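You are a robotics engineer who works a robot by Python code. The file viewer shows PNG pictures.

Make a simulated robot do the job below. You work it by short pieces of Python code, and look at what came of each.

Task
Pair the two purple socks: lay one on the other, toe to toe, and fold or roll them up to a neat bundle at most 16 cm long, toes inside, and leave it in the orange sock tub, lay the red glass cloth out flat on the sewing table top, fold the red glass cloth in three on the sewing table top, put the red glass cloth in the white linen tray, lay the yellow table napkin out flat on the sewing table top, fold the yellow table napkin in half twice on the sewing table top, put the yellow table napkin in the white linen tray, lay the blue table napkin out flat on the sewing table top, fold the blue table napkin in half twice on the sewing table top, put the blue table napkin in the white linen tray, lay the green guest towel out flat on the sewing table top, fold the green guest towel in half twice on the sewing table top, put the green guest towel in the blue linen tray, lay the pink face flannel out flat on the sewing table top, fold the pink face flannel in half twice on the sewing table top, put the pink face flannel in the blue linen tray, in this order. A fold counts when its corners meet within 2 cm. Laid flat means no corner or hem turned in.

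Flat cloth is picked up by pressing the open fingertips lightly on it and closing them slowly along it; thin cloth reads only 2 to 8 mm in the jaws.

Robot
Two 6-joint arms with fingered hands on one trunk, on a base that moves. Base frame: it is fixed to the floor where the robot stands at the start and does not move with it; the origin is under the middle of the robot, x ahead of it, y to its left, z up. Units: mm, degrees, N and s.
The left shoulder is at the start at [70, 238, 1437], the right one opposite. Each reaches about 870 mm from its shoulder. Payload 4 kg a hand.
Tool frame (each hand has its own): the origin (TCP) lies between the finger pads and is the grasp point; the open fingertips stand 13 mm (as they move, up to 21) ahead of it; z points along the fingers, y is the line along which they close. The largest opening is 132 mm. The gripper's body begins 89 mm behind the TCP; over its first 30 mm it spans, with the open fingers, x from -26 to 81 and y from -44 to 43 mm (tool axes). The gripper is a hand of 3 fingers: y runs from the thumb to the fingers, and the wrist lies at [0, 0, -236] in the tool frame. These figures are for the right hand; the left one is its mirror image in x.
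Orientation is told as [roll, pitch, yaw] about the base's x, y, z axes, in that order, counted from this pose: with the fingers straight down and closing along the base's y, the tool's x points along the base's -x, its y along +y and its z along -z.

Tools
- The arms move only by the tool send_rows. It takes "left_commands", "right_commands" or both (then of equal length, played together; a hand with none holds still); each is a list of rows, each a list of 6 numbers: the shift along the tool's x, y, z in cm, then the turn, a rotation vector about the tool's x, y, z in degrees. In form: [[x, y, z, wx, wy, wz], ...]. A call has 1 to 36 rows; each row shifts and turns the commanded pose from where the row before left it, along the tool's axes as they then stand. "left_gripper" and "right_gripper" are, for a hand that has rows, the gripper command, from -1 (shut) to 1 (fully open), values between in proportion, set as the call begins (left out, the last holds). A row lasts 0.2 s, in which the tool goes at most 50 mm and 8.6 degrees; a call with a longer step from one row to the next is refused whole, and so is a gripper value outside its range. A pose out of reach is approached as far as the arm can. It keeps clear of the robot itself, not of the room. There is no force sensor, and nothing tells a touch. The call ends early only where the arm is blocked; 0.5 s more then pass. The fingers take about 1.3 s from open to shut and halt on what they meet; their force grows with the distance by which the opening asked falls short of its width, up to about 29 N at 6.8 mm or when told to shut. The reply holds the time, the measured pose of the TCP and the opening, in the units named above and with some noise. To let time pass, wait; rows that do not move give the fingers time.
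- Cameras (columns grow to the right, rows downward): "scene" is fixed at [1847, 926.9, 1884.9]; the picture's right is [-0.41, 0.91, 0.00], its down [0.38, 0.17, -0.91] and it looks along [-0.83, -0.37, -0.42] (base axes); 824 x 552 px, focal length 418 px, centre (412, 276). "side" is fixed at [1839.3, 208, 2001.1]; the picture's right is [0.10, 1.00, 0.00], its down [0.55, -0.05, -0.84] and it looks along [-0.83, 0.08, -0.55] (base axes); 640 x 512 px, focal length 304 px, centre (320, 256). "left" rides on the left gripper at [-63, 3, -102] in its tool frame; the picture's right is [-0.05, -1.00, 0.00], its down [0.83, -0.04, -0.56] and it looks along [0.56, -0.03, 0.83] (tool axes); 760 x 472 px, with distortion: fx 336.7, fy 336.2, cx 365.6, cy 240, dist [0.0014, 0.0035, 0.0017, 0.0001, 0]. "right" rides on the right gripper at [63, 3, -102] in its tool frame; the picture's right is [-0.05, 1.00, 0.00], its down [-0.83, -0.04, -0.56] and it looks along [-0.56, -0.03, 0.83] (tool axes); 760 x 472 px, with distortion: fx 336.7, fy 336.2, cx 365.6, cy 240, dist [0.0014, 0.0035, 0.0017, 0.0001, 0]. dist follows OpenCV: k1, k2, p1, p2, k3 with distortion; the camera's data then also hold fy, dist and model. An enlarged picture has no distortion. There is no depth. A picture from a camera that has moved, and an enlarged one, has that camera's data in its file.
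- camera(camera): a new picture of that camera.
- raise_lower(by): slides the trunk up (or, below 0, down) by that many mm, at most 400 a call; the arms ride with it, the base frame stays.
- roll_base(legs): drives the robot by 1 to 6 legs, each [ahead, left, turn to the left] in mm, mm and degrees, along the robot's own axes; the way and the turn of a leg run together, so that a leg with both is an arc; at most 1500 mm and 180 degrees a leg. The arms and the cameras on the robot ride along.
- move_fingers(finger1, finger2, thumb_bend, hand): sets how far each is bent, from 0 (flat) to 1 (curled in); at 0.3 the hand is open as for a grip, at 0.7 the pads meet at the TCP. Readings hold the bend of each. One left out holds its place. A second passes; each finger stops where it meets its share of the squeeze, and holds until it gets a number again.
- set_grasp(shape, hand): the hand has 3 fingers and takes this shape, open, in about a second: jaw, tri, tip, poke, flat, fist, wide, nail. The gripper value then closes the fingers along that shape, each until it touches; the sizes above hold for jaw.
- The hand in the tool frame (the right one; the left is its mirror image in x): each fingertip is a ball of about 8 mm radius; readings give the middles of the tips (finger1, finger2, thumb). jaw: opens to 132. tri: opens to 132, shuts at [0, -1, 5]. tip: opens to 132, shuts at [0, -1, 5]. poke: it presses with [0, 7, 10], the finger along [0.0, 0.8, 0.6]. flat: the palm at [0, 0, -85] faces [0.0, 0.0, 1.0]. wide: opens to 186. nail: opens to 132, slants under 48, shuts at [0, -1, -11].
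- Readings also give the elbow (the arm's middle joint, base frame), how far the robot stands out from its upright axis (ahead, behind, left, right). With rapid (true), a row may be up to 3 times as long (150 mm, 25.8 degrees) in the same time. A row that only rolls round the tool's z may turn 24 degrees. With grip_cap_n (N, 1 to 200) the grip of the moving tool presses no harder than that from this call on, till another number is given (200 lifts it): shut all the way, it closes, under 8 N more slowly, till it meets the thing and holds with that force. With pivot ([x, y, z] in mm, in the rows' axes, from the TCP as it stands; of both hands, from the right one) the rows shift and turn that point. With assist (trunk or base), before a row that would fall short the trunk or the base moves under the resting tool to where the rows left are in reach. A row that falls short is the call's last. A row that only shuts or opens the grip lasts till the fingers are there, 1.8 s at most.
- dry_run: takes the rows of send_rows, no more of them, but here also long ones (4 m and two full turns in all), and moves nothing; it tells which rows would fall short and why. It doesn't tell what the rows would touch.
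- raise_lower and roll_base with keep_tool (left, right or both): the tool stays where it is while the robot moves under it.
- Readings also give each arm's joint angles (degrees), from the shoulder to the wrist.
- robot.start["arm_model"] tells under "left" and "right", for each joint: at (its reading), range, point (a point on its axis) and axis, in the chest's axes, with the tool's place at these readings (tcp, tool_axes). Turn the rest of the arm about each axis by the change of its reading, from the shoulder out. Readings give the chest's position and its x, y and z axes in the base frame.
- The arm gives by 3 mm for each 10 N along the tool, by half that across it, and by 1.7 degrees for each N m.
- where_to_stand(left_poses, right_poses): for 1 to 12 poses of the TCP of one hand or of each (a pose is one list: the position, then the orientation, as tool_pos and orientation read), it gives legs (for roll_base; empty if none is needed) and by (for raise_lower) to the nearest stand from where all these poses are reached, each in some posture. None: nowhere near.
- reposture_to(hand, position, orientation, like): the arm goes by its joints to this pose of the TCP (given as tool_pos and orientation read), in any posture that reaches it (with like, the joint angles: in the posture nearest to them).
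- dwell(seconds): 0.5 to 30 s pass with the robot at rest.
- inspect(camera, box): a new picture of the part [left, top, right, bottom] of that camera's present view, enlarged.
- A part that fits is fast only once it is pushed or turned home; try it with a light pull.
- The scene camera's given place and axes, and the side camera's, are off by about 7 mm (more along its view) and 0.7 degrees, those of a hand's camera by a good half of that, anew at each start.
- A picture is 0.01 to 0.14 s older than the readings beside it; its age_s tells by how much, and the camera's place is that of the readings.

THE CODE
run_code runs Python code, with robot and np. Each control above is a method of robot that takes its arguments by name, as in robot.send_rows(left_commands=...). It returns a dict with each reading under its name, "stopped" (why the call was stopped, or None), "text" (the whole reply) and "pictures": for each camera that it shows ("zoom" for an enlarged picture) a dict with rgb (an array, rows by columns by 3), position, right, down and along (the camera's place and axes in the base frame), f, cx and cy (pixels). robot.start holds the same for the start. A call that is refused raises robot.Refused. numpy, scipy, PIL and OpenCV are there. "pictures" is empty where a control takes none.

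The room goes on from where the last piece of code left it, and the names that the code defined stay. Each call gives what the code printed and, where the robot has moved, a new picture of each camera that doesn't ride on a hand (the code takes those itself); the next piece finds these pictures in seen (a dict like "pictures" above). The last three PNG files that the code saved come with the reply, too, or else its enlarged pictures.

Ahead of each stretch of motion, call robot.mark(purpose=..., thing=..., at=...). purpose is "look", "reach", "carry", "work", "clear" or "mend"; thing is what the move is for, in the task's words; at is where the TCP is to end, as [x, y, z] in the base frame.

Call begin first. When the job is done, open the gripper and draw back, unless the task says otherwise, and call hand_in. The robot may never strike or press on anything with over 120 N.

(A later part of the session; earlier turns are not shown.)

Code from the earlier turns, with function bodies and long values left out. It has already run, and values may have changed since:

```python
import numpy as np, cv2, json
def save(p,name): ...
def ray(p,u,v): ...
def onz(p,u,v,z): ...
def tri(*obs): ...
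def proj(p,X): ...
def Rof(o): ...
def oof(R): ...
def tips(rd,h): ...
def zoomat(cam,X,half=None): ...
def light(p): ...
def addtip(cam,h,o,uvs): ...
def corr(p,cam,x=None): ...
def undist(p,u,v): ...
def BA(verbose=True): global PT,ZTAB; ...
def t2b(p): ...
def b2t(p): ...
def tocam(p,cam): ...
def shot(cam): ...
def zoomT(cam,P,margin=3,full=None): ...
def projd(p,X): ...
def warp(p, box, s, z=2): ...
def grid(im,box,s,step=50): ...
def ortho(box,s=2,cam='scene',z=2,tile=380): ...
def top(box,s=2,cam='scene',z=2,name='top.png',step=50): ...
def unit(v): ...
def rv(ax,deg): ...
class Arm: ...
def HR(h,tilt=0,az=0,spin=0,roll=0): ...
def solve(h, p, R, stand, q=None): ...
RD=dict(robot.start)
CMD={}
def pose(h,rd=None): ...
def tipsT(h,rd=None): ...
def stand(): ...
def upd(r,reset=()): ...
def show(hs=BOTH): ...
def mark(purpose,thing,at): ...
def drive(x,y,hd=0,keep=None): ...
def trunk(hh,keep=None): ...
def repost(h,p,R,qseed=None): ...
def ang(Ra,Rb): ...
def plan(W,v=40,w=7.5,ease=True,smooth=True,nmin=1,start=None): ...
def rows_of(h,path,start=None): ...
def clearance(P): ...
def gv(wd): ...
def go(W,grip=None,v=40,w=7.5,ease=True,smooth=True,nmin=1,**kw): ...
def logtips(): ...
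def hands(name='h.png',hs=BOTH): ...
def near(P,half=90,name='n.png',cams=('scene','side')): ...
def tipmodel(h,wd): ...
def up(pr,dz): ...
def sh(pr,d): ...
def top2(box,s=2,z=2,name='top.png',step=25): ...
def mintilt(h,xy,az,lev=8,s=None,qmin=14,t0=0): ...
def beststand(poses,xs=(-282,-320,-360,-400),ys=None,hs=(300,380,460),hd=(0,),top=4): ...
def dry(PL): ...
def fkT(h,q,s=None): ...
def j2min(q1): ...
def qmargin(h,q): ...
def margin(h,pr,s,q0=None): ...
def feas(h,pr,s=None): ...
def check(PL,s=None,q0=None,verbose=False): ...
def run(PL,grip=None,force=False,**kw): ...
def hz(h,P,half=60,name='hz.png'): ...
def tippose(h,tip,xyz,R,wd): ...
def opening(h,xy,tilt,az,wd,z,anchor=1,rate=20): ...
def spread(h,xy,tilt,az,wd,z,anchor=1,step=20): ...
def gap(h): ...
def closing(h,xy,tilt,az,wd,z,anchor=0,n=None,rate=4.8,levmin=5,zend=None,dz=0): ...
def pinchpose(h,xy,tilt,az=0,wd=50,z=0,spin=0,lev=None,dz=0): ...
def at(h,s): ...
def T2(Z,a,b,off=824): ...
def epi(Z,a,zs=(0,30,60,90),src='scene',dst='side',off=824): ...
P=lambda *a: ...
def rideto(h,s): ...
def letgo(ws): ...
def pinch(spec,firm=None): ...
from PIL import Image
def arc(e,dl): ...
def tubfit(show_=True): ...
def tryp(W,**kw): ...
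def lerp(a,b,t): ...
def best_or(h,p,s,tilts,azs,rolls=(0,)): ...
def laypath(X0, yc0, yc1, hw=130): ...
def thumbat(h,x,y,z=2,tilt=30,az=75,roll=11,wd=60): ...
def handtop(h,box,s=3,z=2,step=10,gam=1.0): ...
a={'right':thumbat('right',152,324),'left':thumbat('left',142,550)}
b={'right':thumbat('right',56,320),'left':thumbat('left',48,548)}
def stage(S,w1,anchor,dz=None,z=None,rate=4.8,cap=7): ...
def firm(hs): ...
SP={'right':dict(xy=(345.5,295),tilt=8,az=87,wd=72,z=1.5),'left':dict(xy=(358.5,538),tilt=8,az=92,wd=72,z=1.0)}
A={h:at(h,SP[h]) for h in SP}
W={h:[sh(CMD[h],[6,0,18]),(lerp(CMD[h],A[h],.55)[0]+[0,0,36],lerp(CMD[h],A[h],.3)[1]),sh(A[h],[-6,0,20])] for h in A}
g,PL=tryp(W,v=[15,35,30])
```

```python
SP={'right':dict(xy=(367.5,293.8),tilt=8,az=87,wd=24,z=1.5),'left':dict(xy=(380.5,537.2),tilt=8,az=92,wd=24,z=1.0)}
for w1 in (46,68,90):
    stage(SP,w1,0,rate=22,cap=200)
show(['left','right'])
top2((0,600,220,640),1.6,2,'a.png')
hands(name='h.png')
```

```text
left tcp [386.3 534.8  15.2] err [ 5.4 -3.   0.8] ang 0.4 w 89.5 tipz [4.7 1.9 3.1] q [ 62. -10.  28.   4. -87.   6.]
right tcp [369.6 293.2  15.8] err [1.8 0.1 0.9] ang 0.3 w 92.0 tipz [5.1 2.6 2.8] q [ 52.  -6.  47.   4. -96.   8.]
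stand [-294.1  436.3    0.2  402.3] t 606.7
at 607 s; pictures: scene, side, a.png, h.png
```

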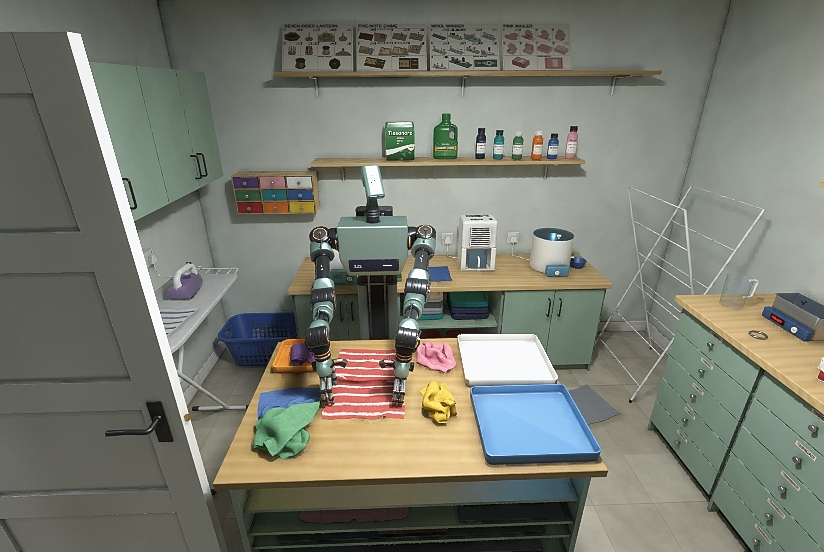

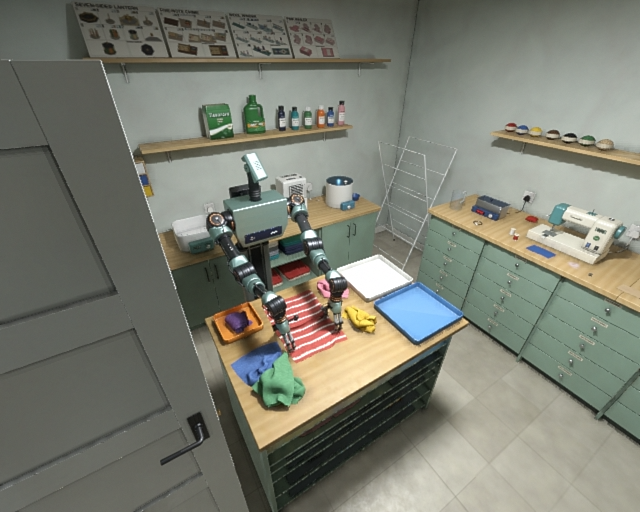

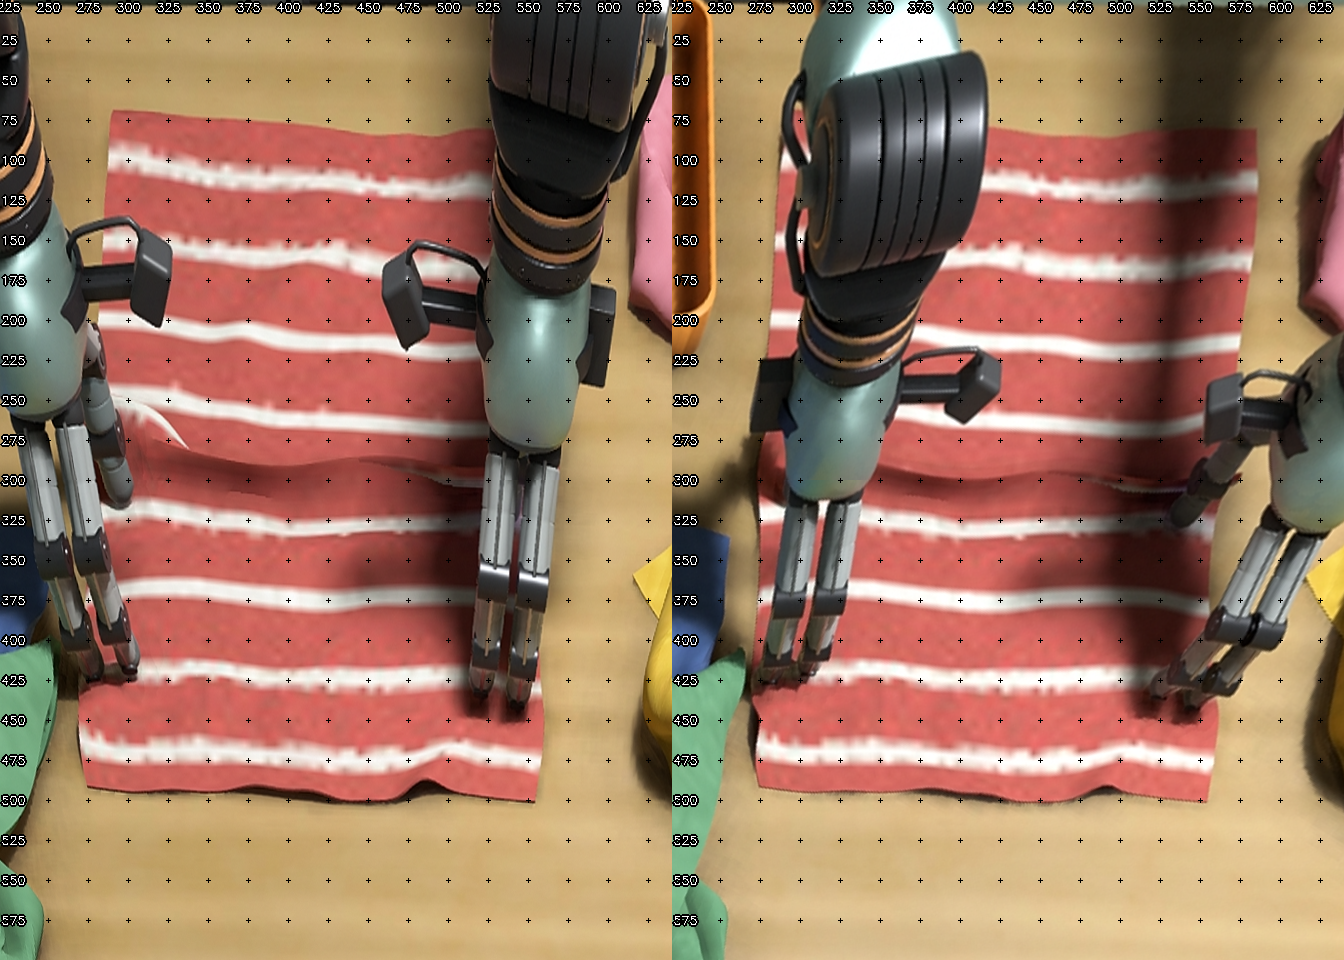

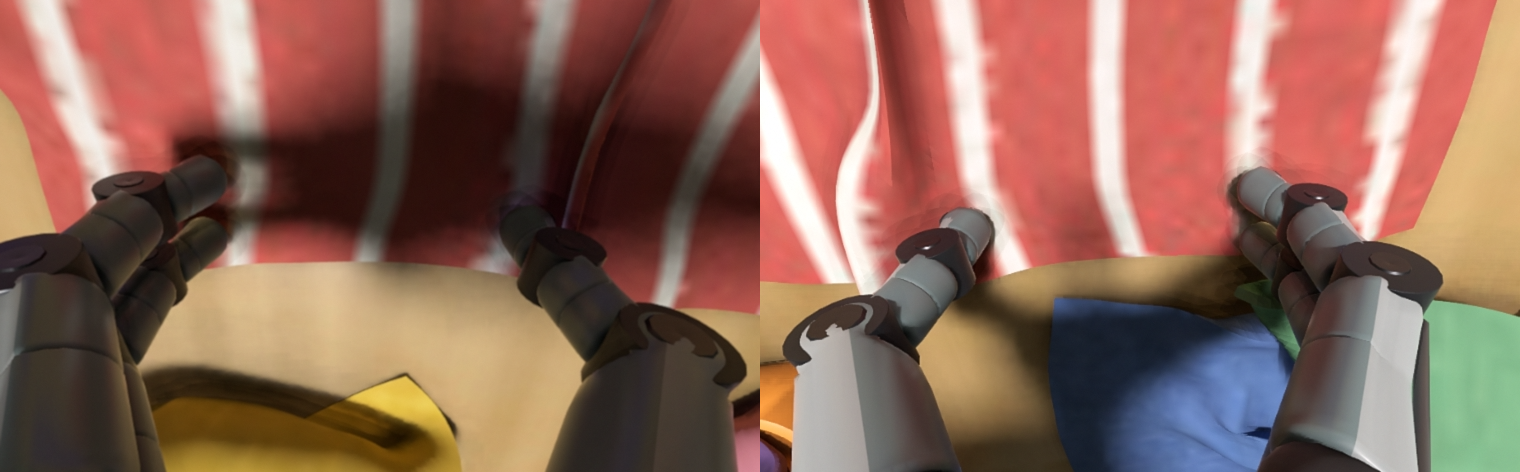

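```python
SP={'right':dict(xy=(340,296),tilt=5,az=87,wd=48,z=1.0),'left':dict(xy=(350,535),tilt=5,az=90,wd=48,z=0.5)}
A={h:at(h,SP[h]) for h in SP}
run(plan({h:[up(CMD[h],9)] for h in A},v=9,ease=False))
run(plan({h:[up(A[h],10)] for h in A},v=9,nmin=4),grip={'left':48,'right':48},grip_cap_n=200)
show(['left','right']);print(tipsT('left'),tipsT('right'))
top2((240,440,220,640),1.6,2,'a.png')
hands(name='h.png')
```

```text
left tcp [350.8 533.5  20.8] err [ 0.4 -1.9 -2.8] ang 0.2 w 47.7 tipz [9.8 7.9 8.1] q [ 49. -13.  52.  -4. -99.   9.]
right tcp [341.3 295.9  22. ] err [ 1.   0.4 -2.1] ang 0.4 w 48.0 tipz [10.5  8.4  9.4] q [  45.   -9.   60.   -2. -103.    9.]
stand [-293.6  436.4    0.2  402.2] t 610.4
[[381.9 521.   17.8]
 [383.4 545.8  15.9]
 [318.4 533.2  16.1]] [[373.8 305.9  18.5]
 [372.9 282.8  16.4]
 [308.5 298.1  17.4]]
at 611 s; pictures: scene, side, a.png, h.png
```

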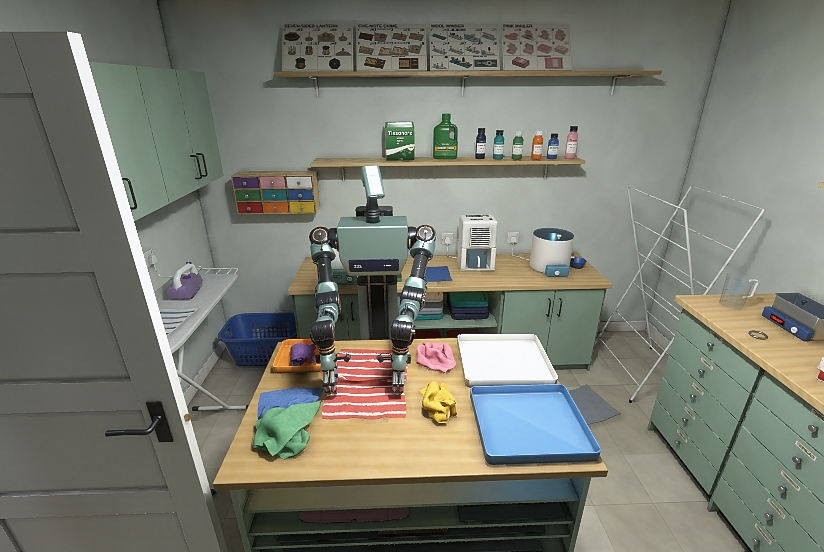

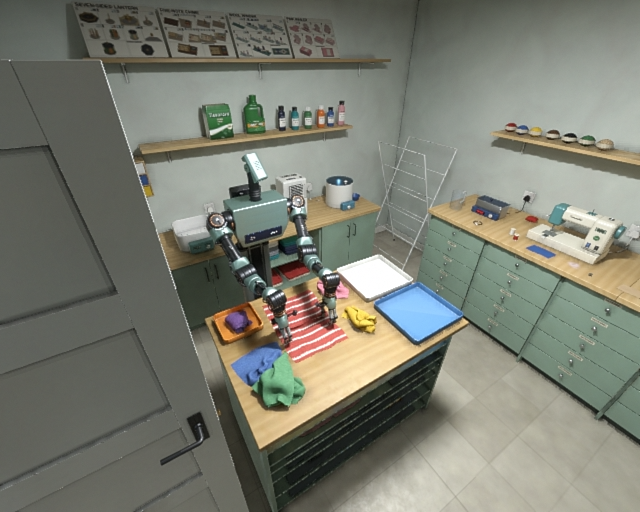

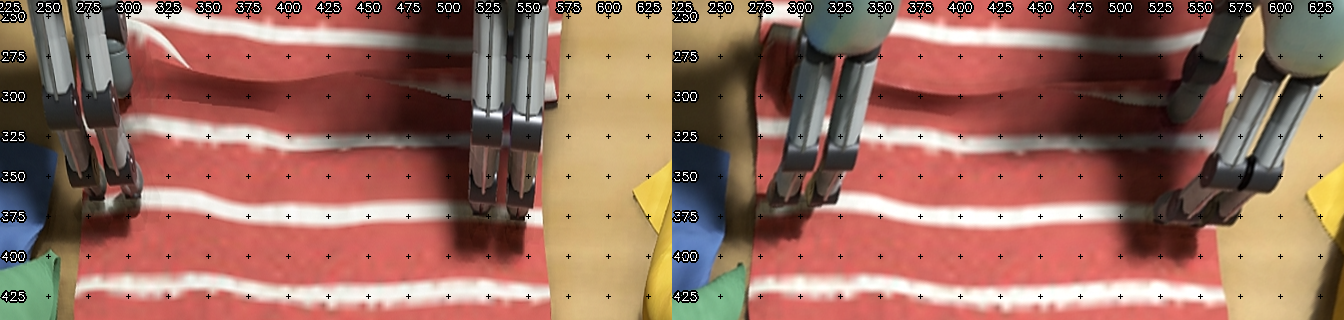

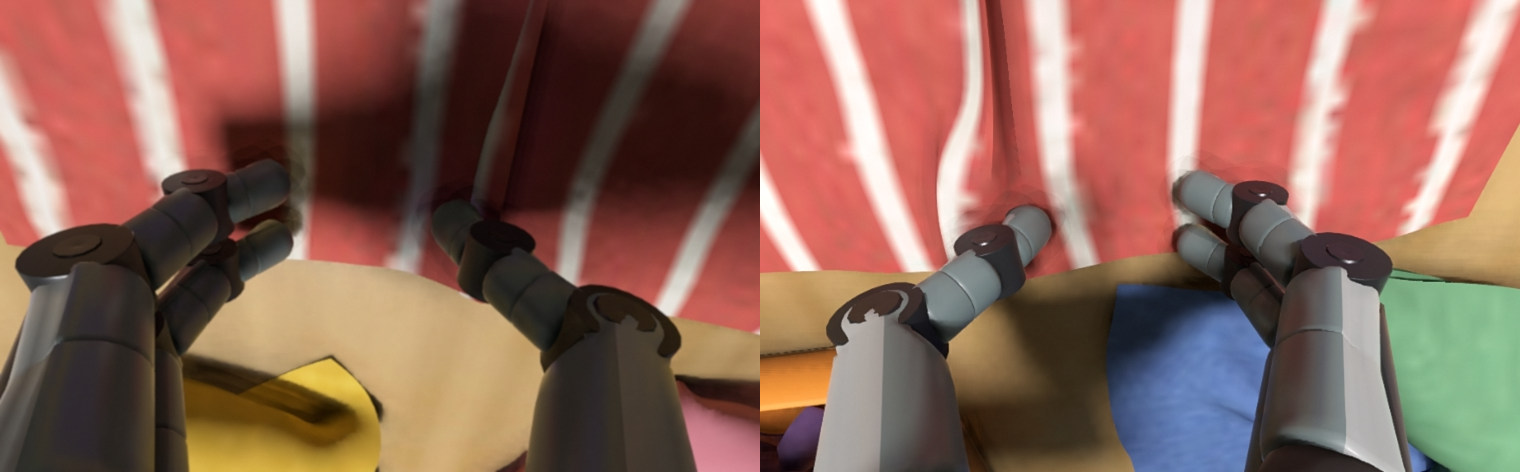

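```python
mark('reach','red glass cloth',A['right'][0])
run(plan({h:[A[h]] for h in A},v=4));show(['left','right'])
stage(SP,16,-1);show(['left','right'])
top2((0,600,220,640),1.6,2,'a.png')
hands(name='h.png')
```

```text
left tcp [351.1 533.2  17.1] err [ 0.7 -2.2  3.5] ang 0.3 w 47.8 tipz [6.1 4.2 4.4] q [ 50. -13.  50.  -3. -98.   9.]
right tcp [339.5 295.3  16.1] err [-0.8 -0.3  2. ] ang 0.3 w 48.2 tipz [4.7 2.7 3.3] q [  45.   -9.   59.   -2. -102.    9.]
stand [-296.3  435.6    0.2  402.8] t 611.6
left tcp [367.  533.1  14.6] err [ 0.8 -2.3  1. ] ang 0.5 w 14.6 tipz [4.1 1.9 3.8] q [ 53. -12.  45.  -3. -94.   9.]
right tcp [356.8 295.6  16.2] err [0.6 0.9 2.1] ang 0.3 w 14.3 tipz [5.  4.  5.6] q [ 47.  -8.  55.  -2. -98.   9.]
stand [-295.8  435.6    0.2  402.5] t 613.6
at 614 s; pictures: scene, side, a.png, h.png
```

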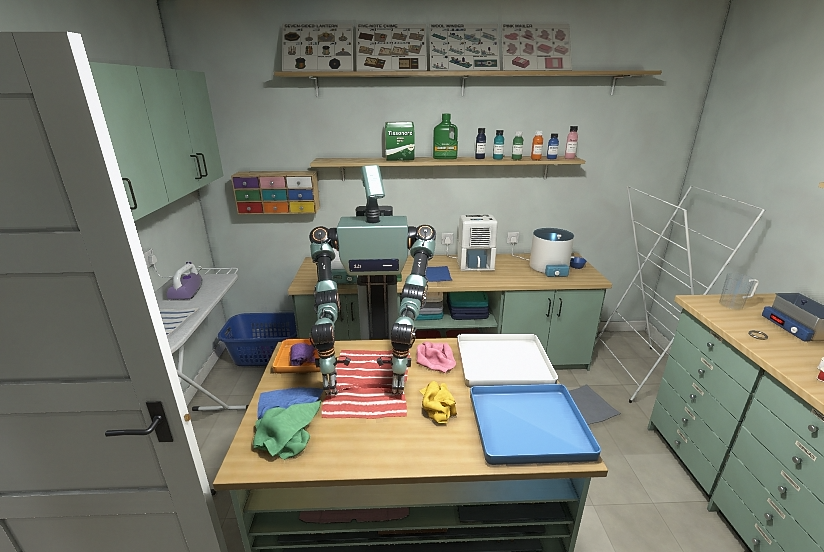

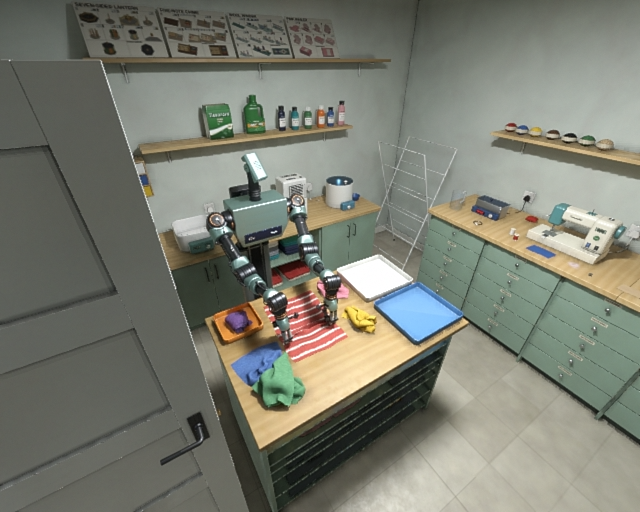

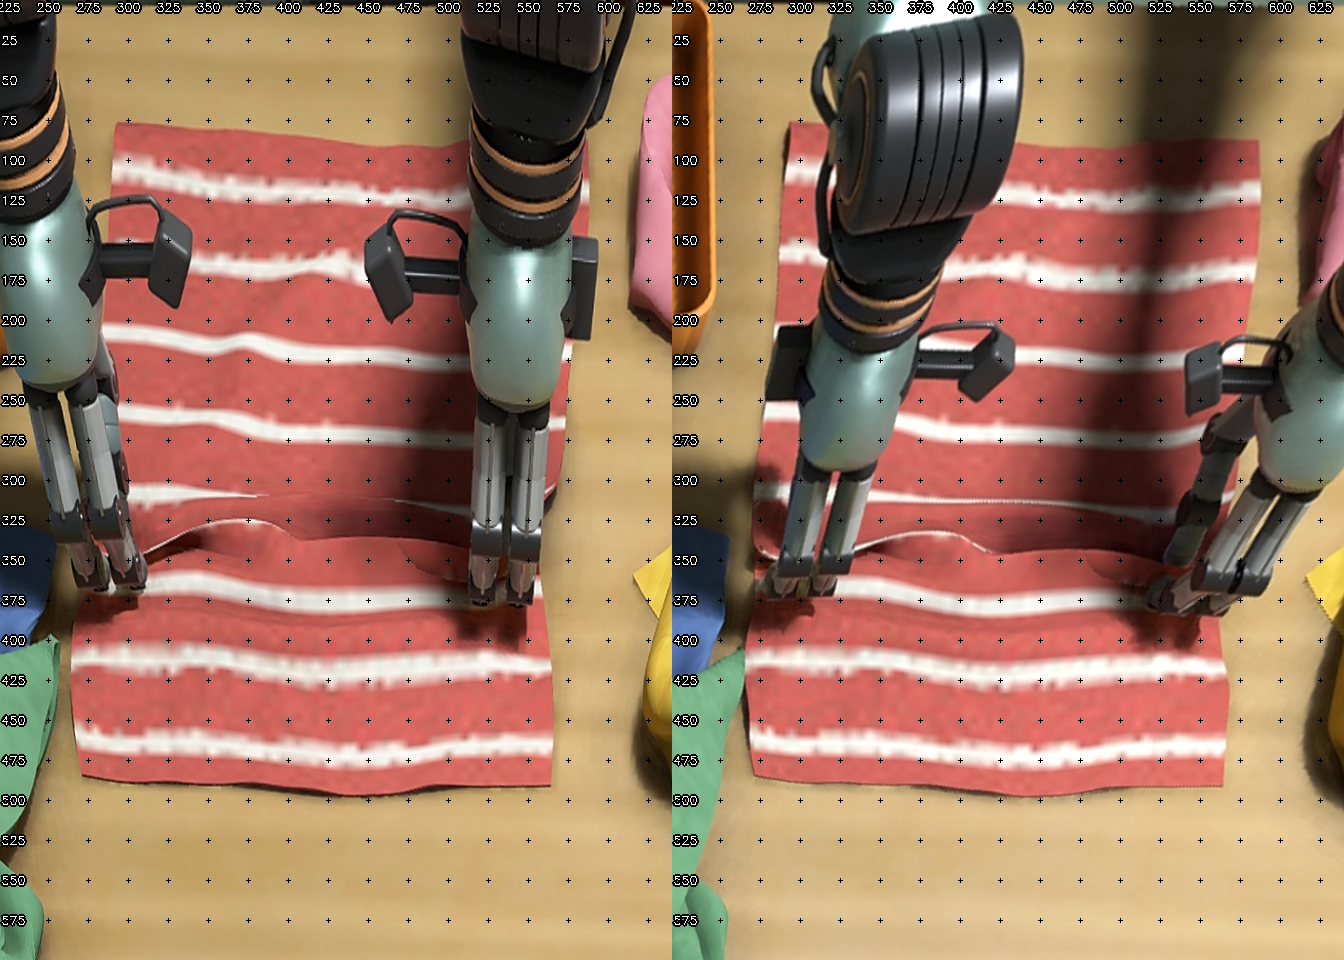

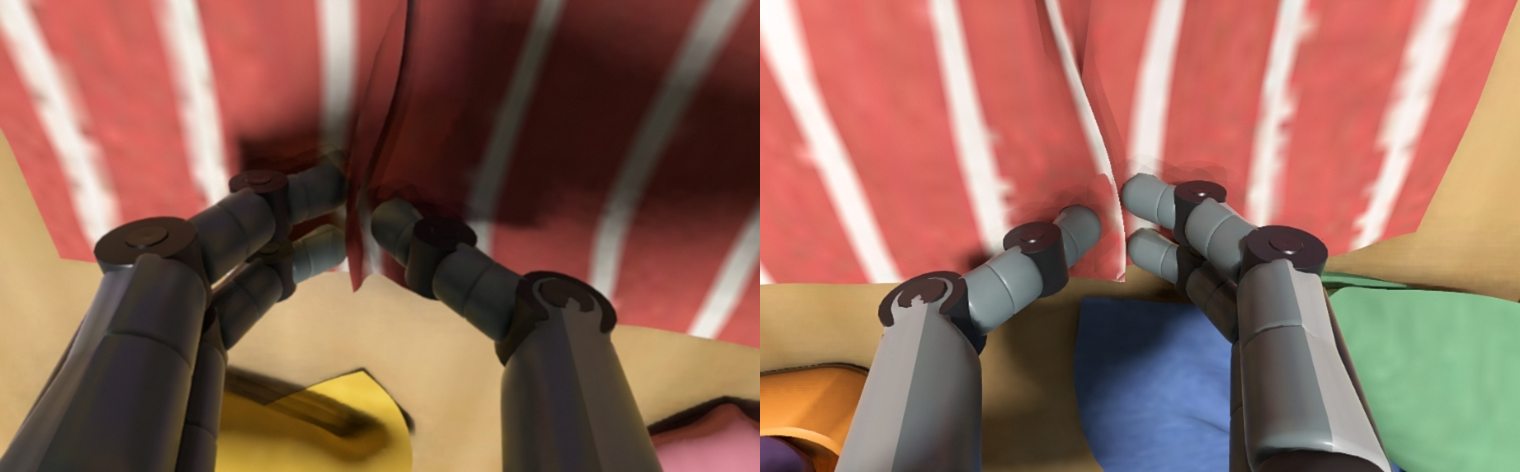

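```python
SL={'left':SP['left']};SR={'right':SP['right']}
stage(SL,0,-1,z=1.5);firm(['left'])
mark('mend','red glass cloth',P(356,295,16))
for w1 in (40,66):
    stage(SR,w1,0,rate=24,cap=200)
show(['left','right']);print(tipsT('right'))
top2((240,520,220,640),1.6,2,'a.png')
hands(name='h.png')
```

```text
gaps {'left': array([13.3, 13.4])}
left tcp [375.6 533.   15.1] err [ 1.5 -2.4  0.5] ang 0.2 w 4.2 tipz [5.1 3.9 4.5] q [ 52. -12.  45.  -3. -92.   9.]
right tcp [358.1 295.7  15.7] err [1.8 1.  1.6] ang 0.1 w 64.3 tipz [5.  2.6 3. ] q [ 50.  -8.  51.  -1. -99.   9.]
stand [-294.3  435.5    0.2  402.5] t 618.4
[[397.  305.9  13. ]
 [399.4 281.3  10.6]
 [317.3 297.9  11. ]]
at 618 s; pictures: scene, side, a.png, h.png
```

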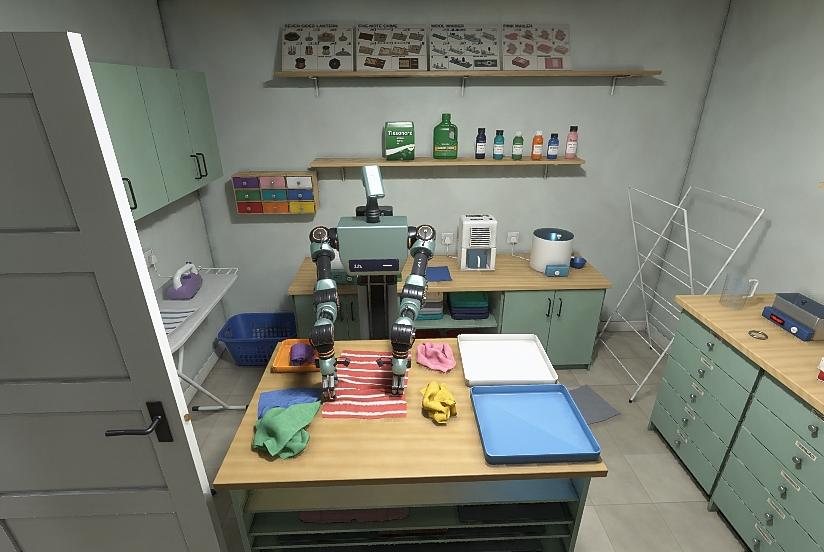

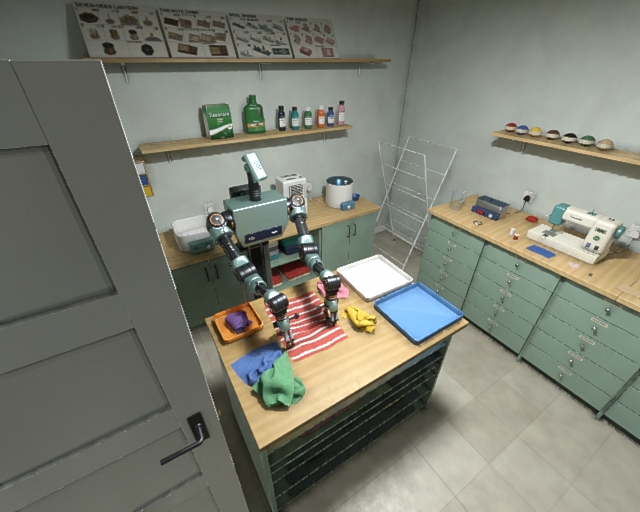

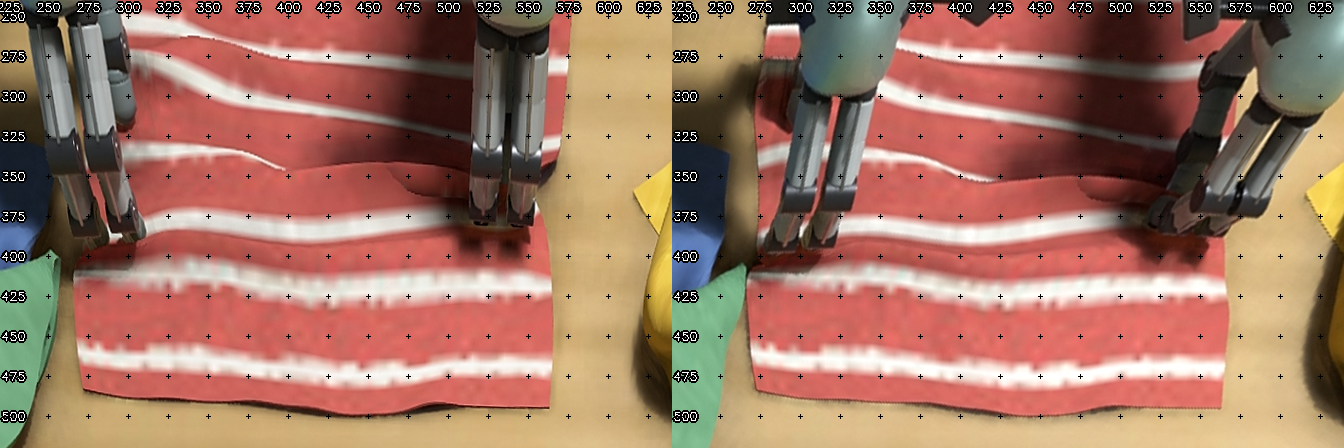

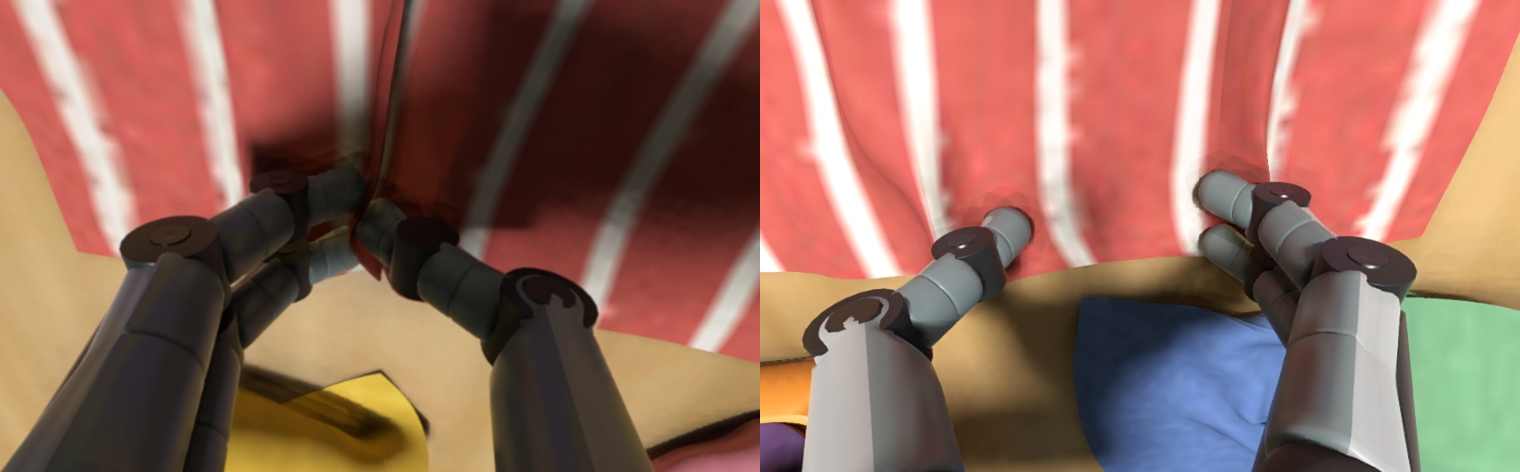

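```python
SR={'right':dict(xy=(365.5,296),tilt=5,az=87,wd=34,z=0.8)}
a=at('right',SR['right'])
run(plan({'right':[up(CMD['right'],9)]},v=9,ease=False))
run(plan({'right':[up(a,10)]},v=9,nmin=3),grip={'right':34},grip_cap_n=200)
print(tipsT('right'));hands(hs=['right'],name='b.png')
mark('reach','red glass cloth',a[0])
run(plan({'right':[a]},v=4));show(['right']);print(tipsT('right'))
stage(SR,8,-1);show(['right'])
top2((240,520,220,640),1.6,2,'a.png')
hands(name='h.png')
```

```text
[[388.9 306.6  20. ]
 [387.3 282.2  16.8]
 [339.7 296.9  17.2]]
right tcp [365.9 294.1  15.7] err [ 0.2 -1.4  1.8] ang 0.1 w 34.5 tipz [4.6 2.7 2.7] q [ 51.  -8.  49.  -0. -97.   9.]
stand [-296.5  435.2    0.2  403.8] t 621.7
[[391.3 305.9  12.6]
 [390.9 281.2  10.7]
 [339.7 295.7  10.7]]
right tcp [378.5 294.7  15.6] err [-0.1 -0.2  1.7] ang 0.2 w 7.2 tipz [4.7 3.9 3.8] q [ 52.  -8.  46.  -0. -93.   9.]
stand [-296.3  434.9    0.2  403.7] t 623.7
at 624 s; pictures: scene, side, b.png, a.png, h.png
```

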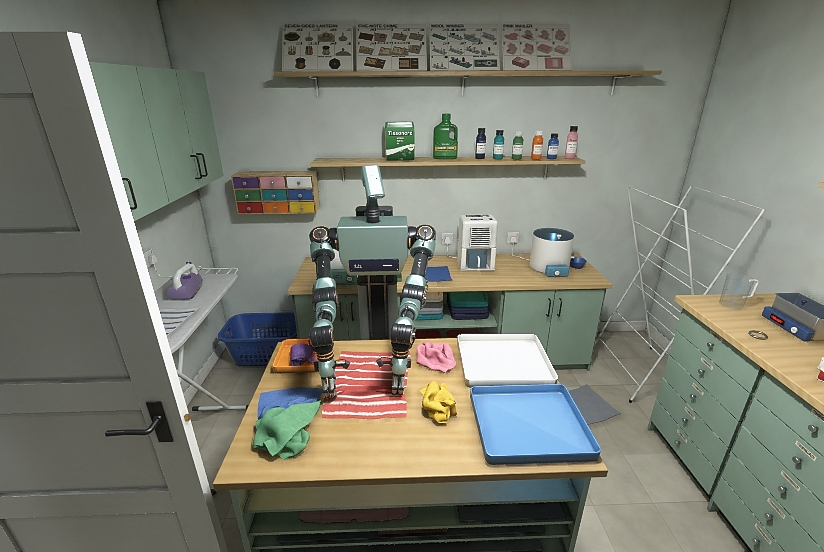

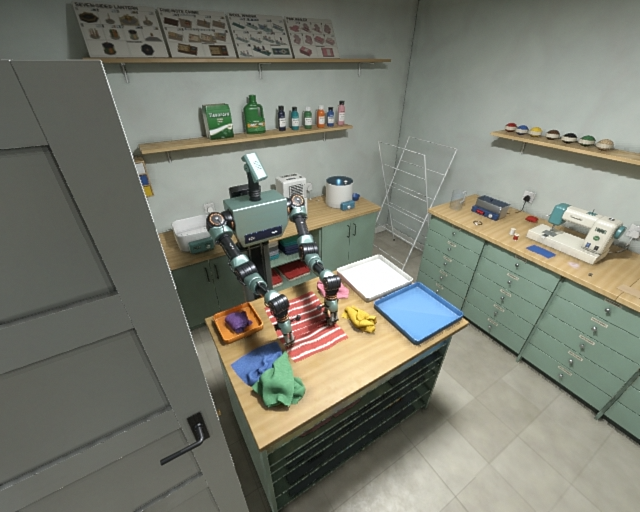

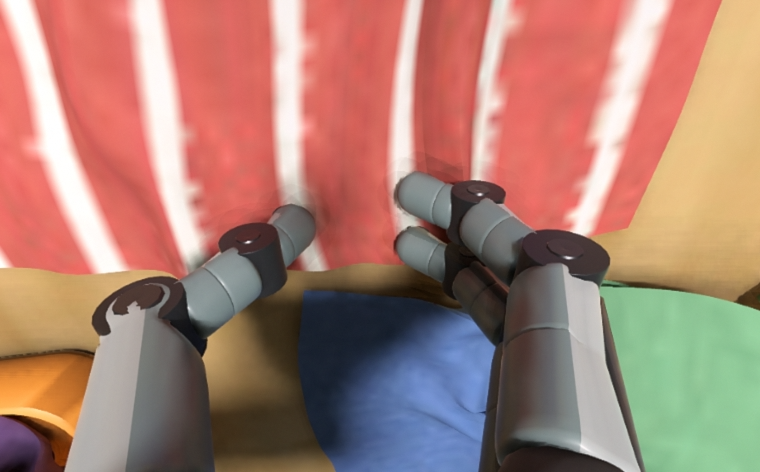

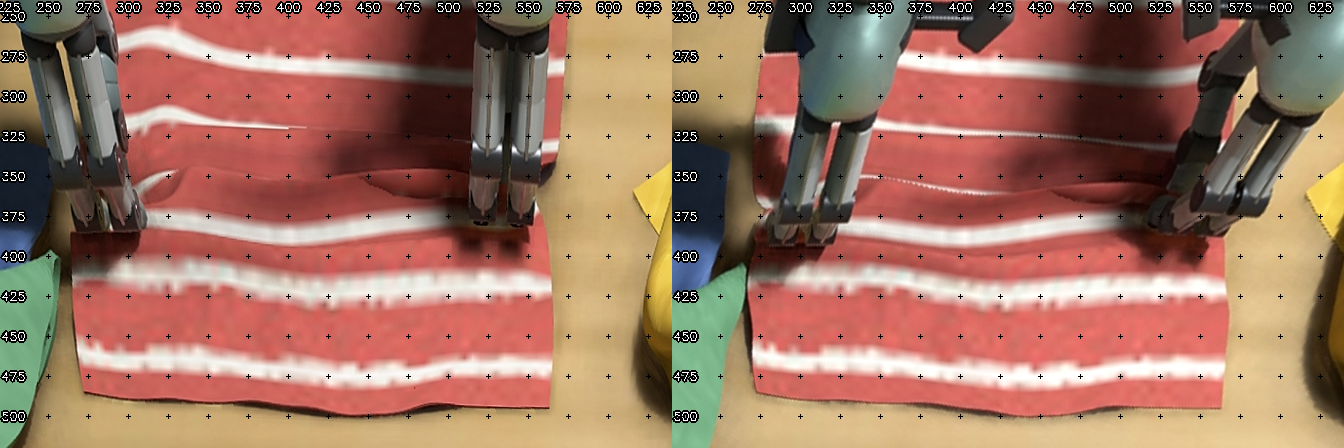

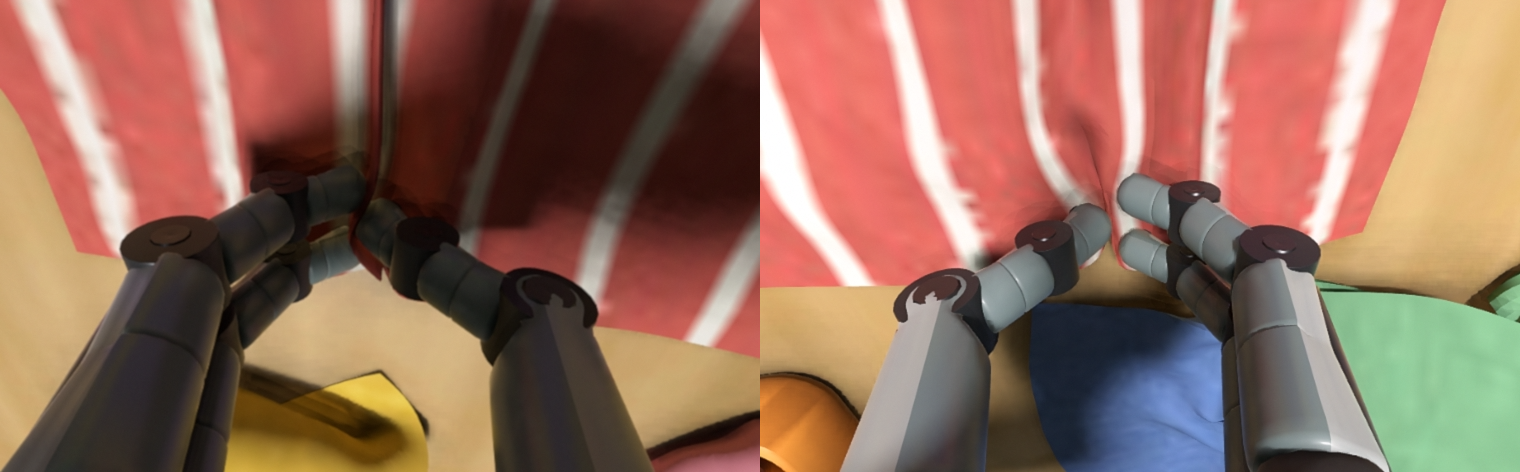

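```python
stage(SR,0,-1,z=1.2);firm(['right']);show(['left','right'])
r=robot.inspect(camera='right',box=[230,80,470,320]);Image.fromarray(r['pictures']['zoom']['rgb']).save('r.png')
top2((40,520,220,640),1.6,2,'a.png')
```

```text
gaps {'right': array([5.7, 3.2])}
left tcp [375.7 532.8  15.1] err [ 1.6 -2.6  0.5] ang 0.2 w 4.1 tipz [5.1 3.9 4.5] q [ 52. -12.  45.  -3. -92.   9.]
right tcp [383.9 295.7  15. ] err [1.3 1.  0.7] ang 0.2 w 1.7 tipz [6.  5.2 6.5] q [ 53.  -8.  45.  -0. -92.   9.]
stand [-295.3  434.2    0.2  402.7] t 625.4
at 625 s; pictures: scene, side, r.png, a.png
```

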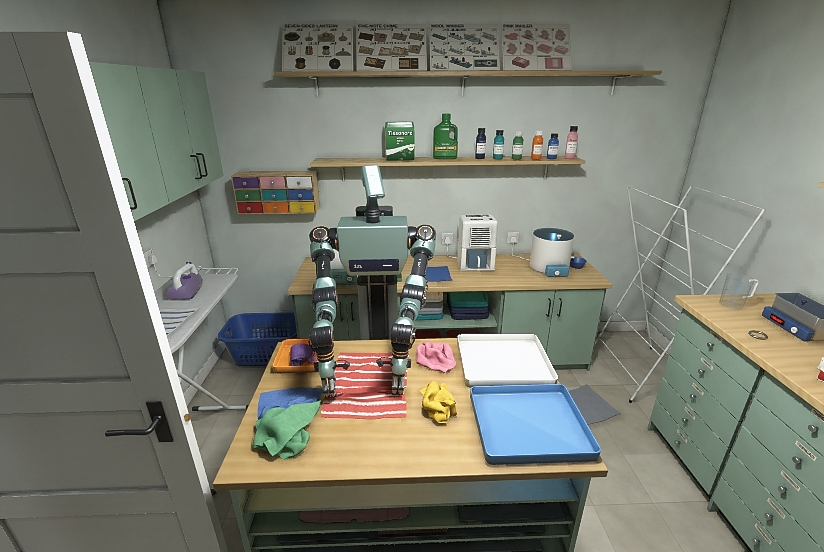

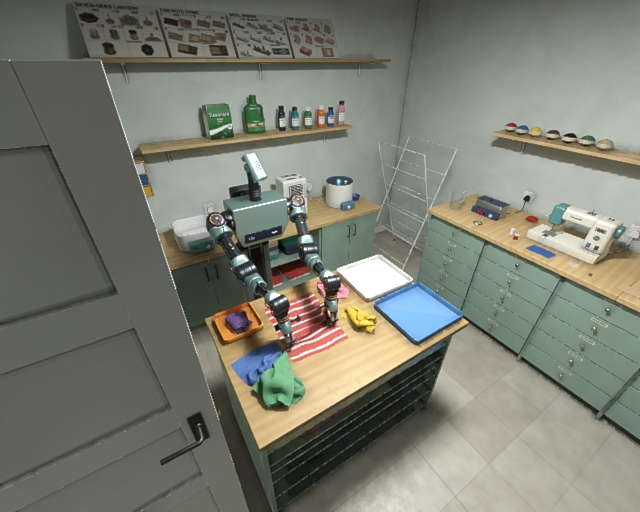

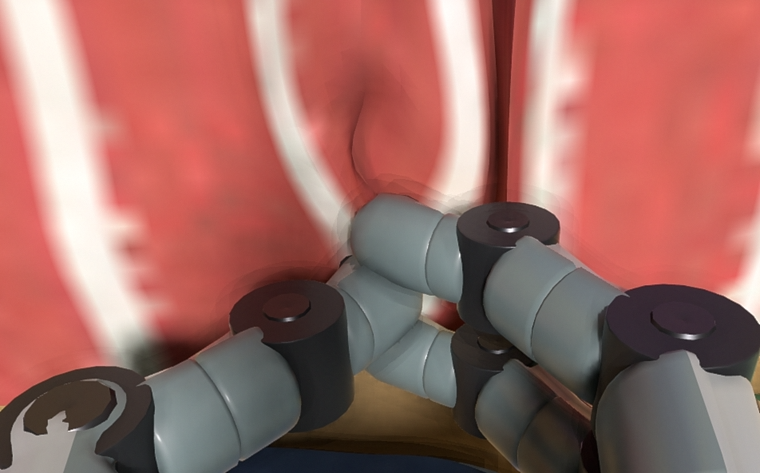

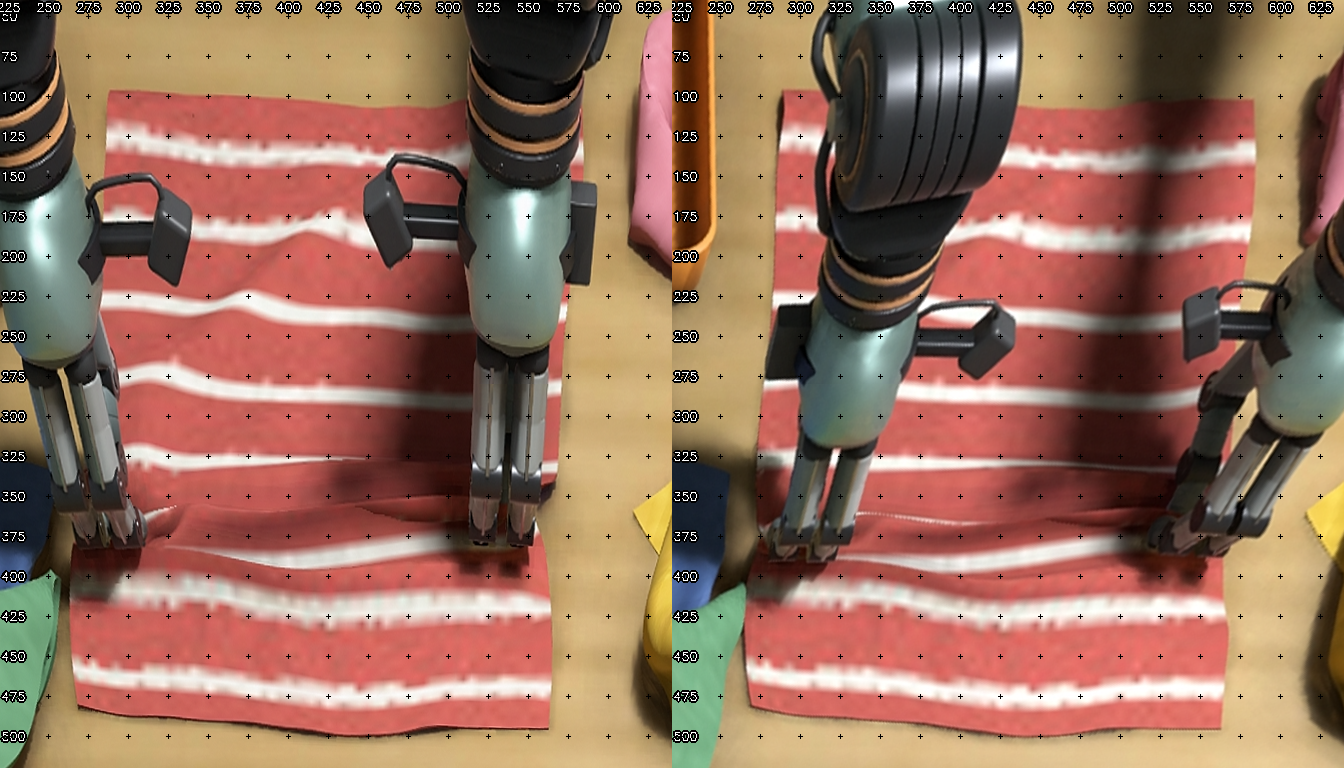

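```python
SR={'right':dict(xy=(372,299),tilt=5,az=87,wd=50,z=0.8)}
a=at('right',SR['right'])
run(plan({'right':[up(CMD['right'],16),up(a,20)]},v=7,nmin=5),grip={'right':50},grip_cap_n=200)
show(['right']);print(tipsT('right'))
hands(hs=['right'],name='b.png')
box=(300,460,255,415)
Image.fromarray(np.hstack([handtop('right',box,3,4),grid(ortho(box,3,'scene',4),box,3,10),grid(ortho(box,3,'side',4),box,3,10)])).save('a.png')
```

```text
right tcp [372.7 298.6  34.9] err [0.4 0.  1. ] ang 0.2 w 51.2 tipz [24.  21.9 21.3] q [ 54.  -8.  46.  -0. -98.  10.]
stand [-294.8  434.1    0.2  402.7] t 626.9
[[406.7 308.9  32. ]
 [405.4 284.2  29.9]
 [337.6 301.2  29.3]]
at 627 s; pictures: scene, side, b.png, a.png
```

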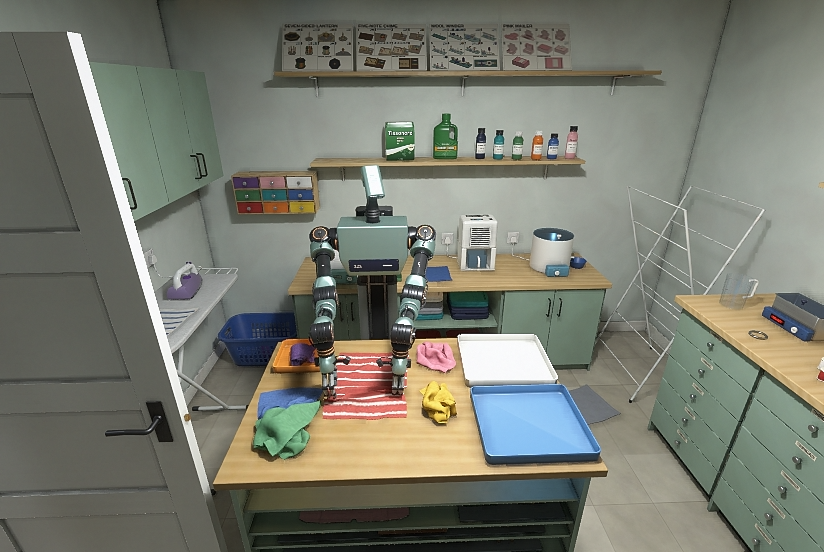

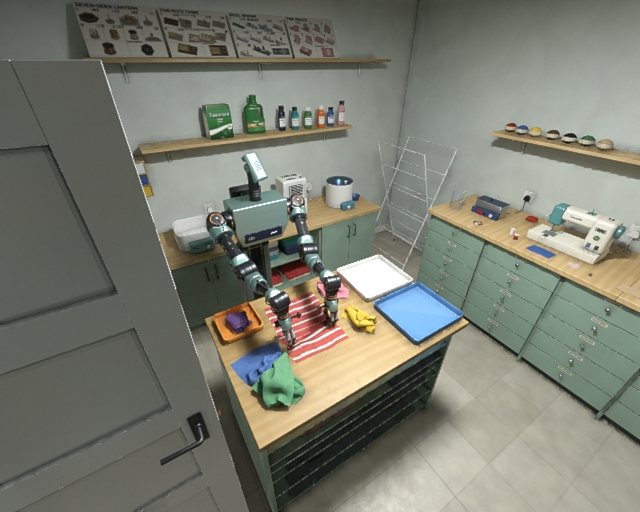

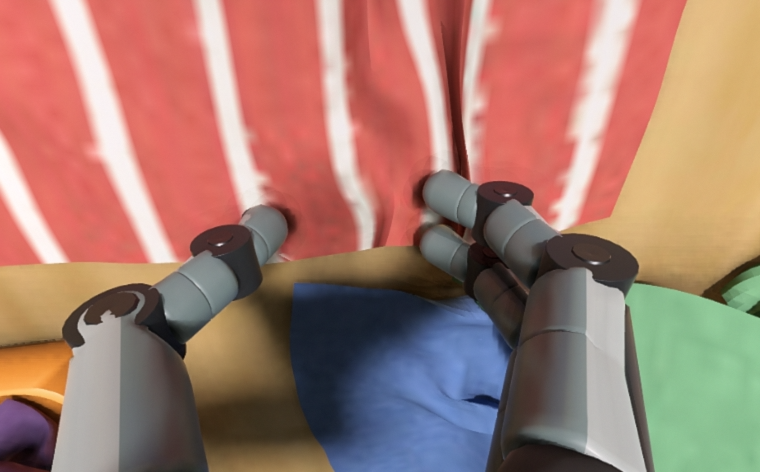

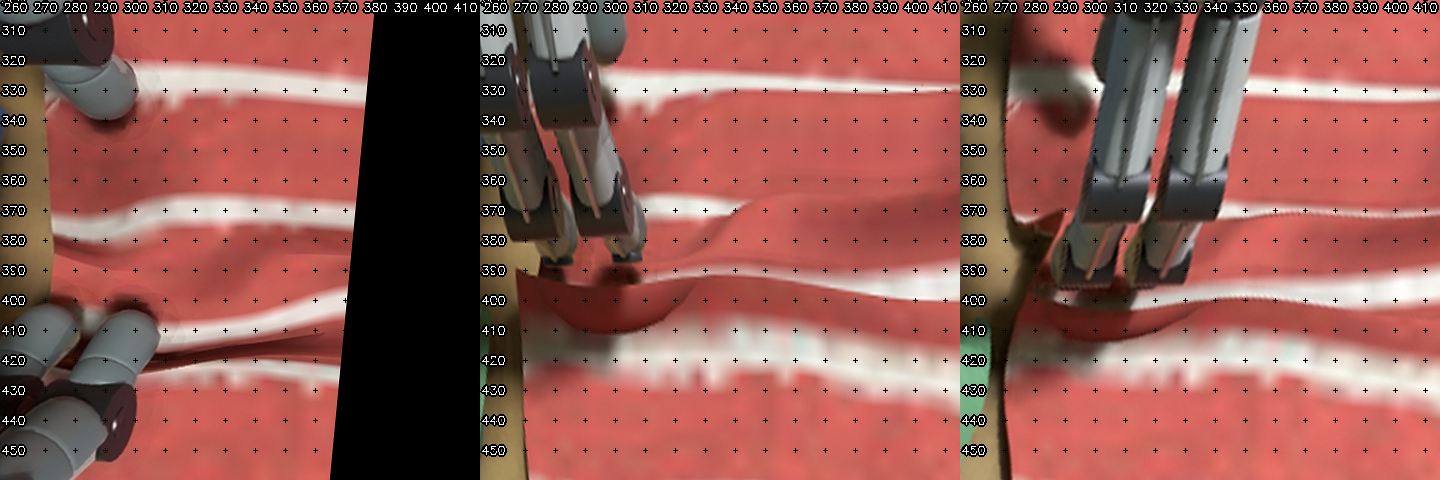

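```python
SR={'right':dict(xy=(390,298),tilt=8,az=86,wd=76,z=1.0)}
a=at('right',SR['right'])
print(margin('right',at('right',dict(SR['right'],xy=(408,297),wd=112)),stand()))
mark('mend','red glass cloth',a[0])
run(plan({'right':[up(a,24)]},v=7,nmin=3),grip={'right':76},grip_cap_n=200)
print(RD['right_width'])
run(plan({'right':[up(a,6),a]},v=[12,4]));print(tipsT('right'))
for w1 in (96,114):
    stage(SR,w1,+1,rate=20,cap=200)
show(['right']);print(tipsT('right'))
hands(hs=['right'],name='b.png')
box=(300,520,255,415)
Image.fromarray(np.hstack([handtop('right',box,3,4),grid(ortho(box,3,'scene',4),box,3,10),grid(ortho(box,3,'side',4),box,3,10)])).save('a.png')
```

```text
-19.378018243965283
74.9
[[439.  305.9  13.6]
 [436.4 282.4   9.9]
 [344.3 300.5  10.9]]
right rows 2 ikerr 4.5 clear 195 maxdq 28 min|q5| 73 margins [ 94.  17.  -8. 158.  42. 164.] q [ 76.  -6.   2.   6. -73.   8.]
Traceback (most recent call last):
  File "code242", line 9, in <module>
    stage(SR,w1,+1,rate=20,cap=200)
    ~~~~~^^^^^^^^^^^^^^^^^^^^^^^^^^
  File "code233", line 12, in stage
    run(PL,grip={h:w1 for h in S},grip_cap_n=cap)
    ~~~^^^^^^^^^^^^^^^^^^^^^^^^^^^^^^^^^^^^^^^^^^
  File "code33", line 30, in run
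    assert ok,'path fails my check'
           ^^
AssertionError: path fails my check
at 629 s; pictures: scene, side
```

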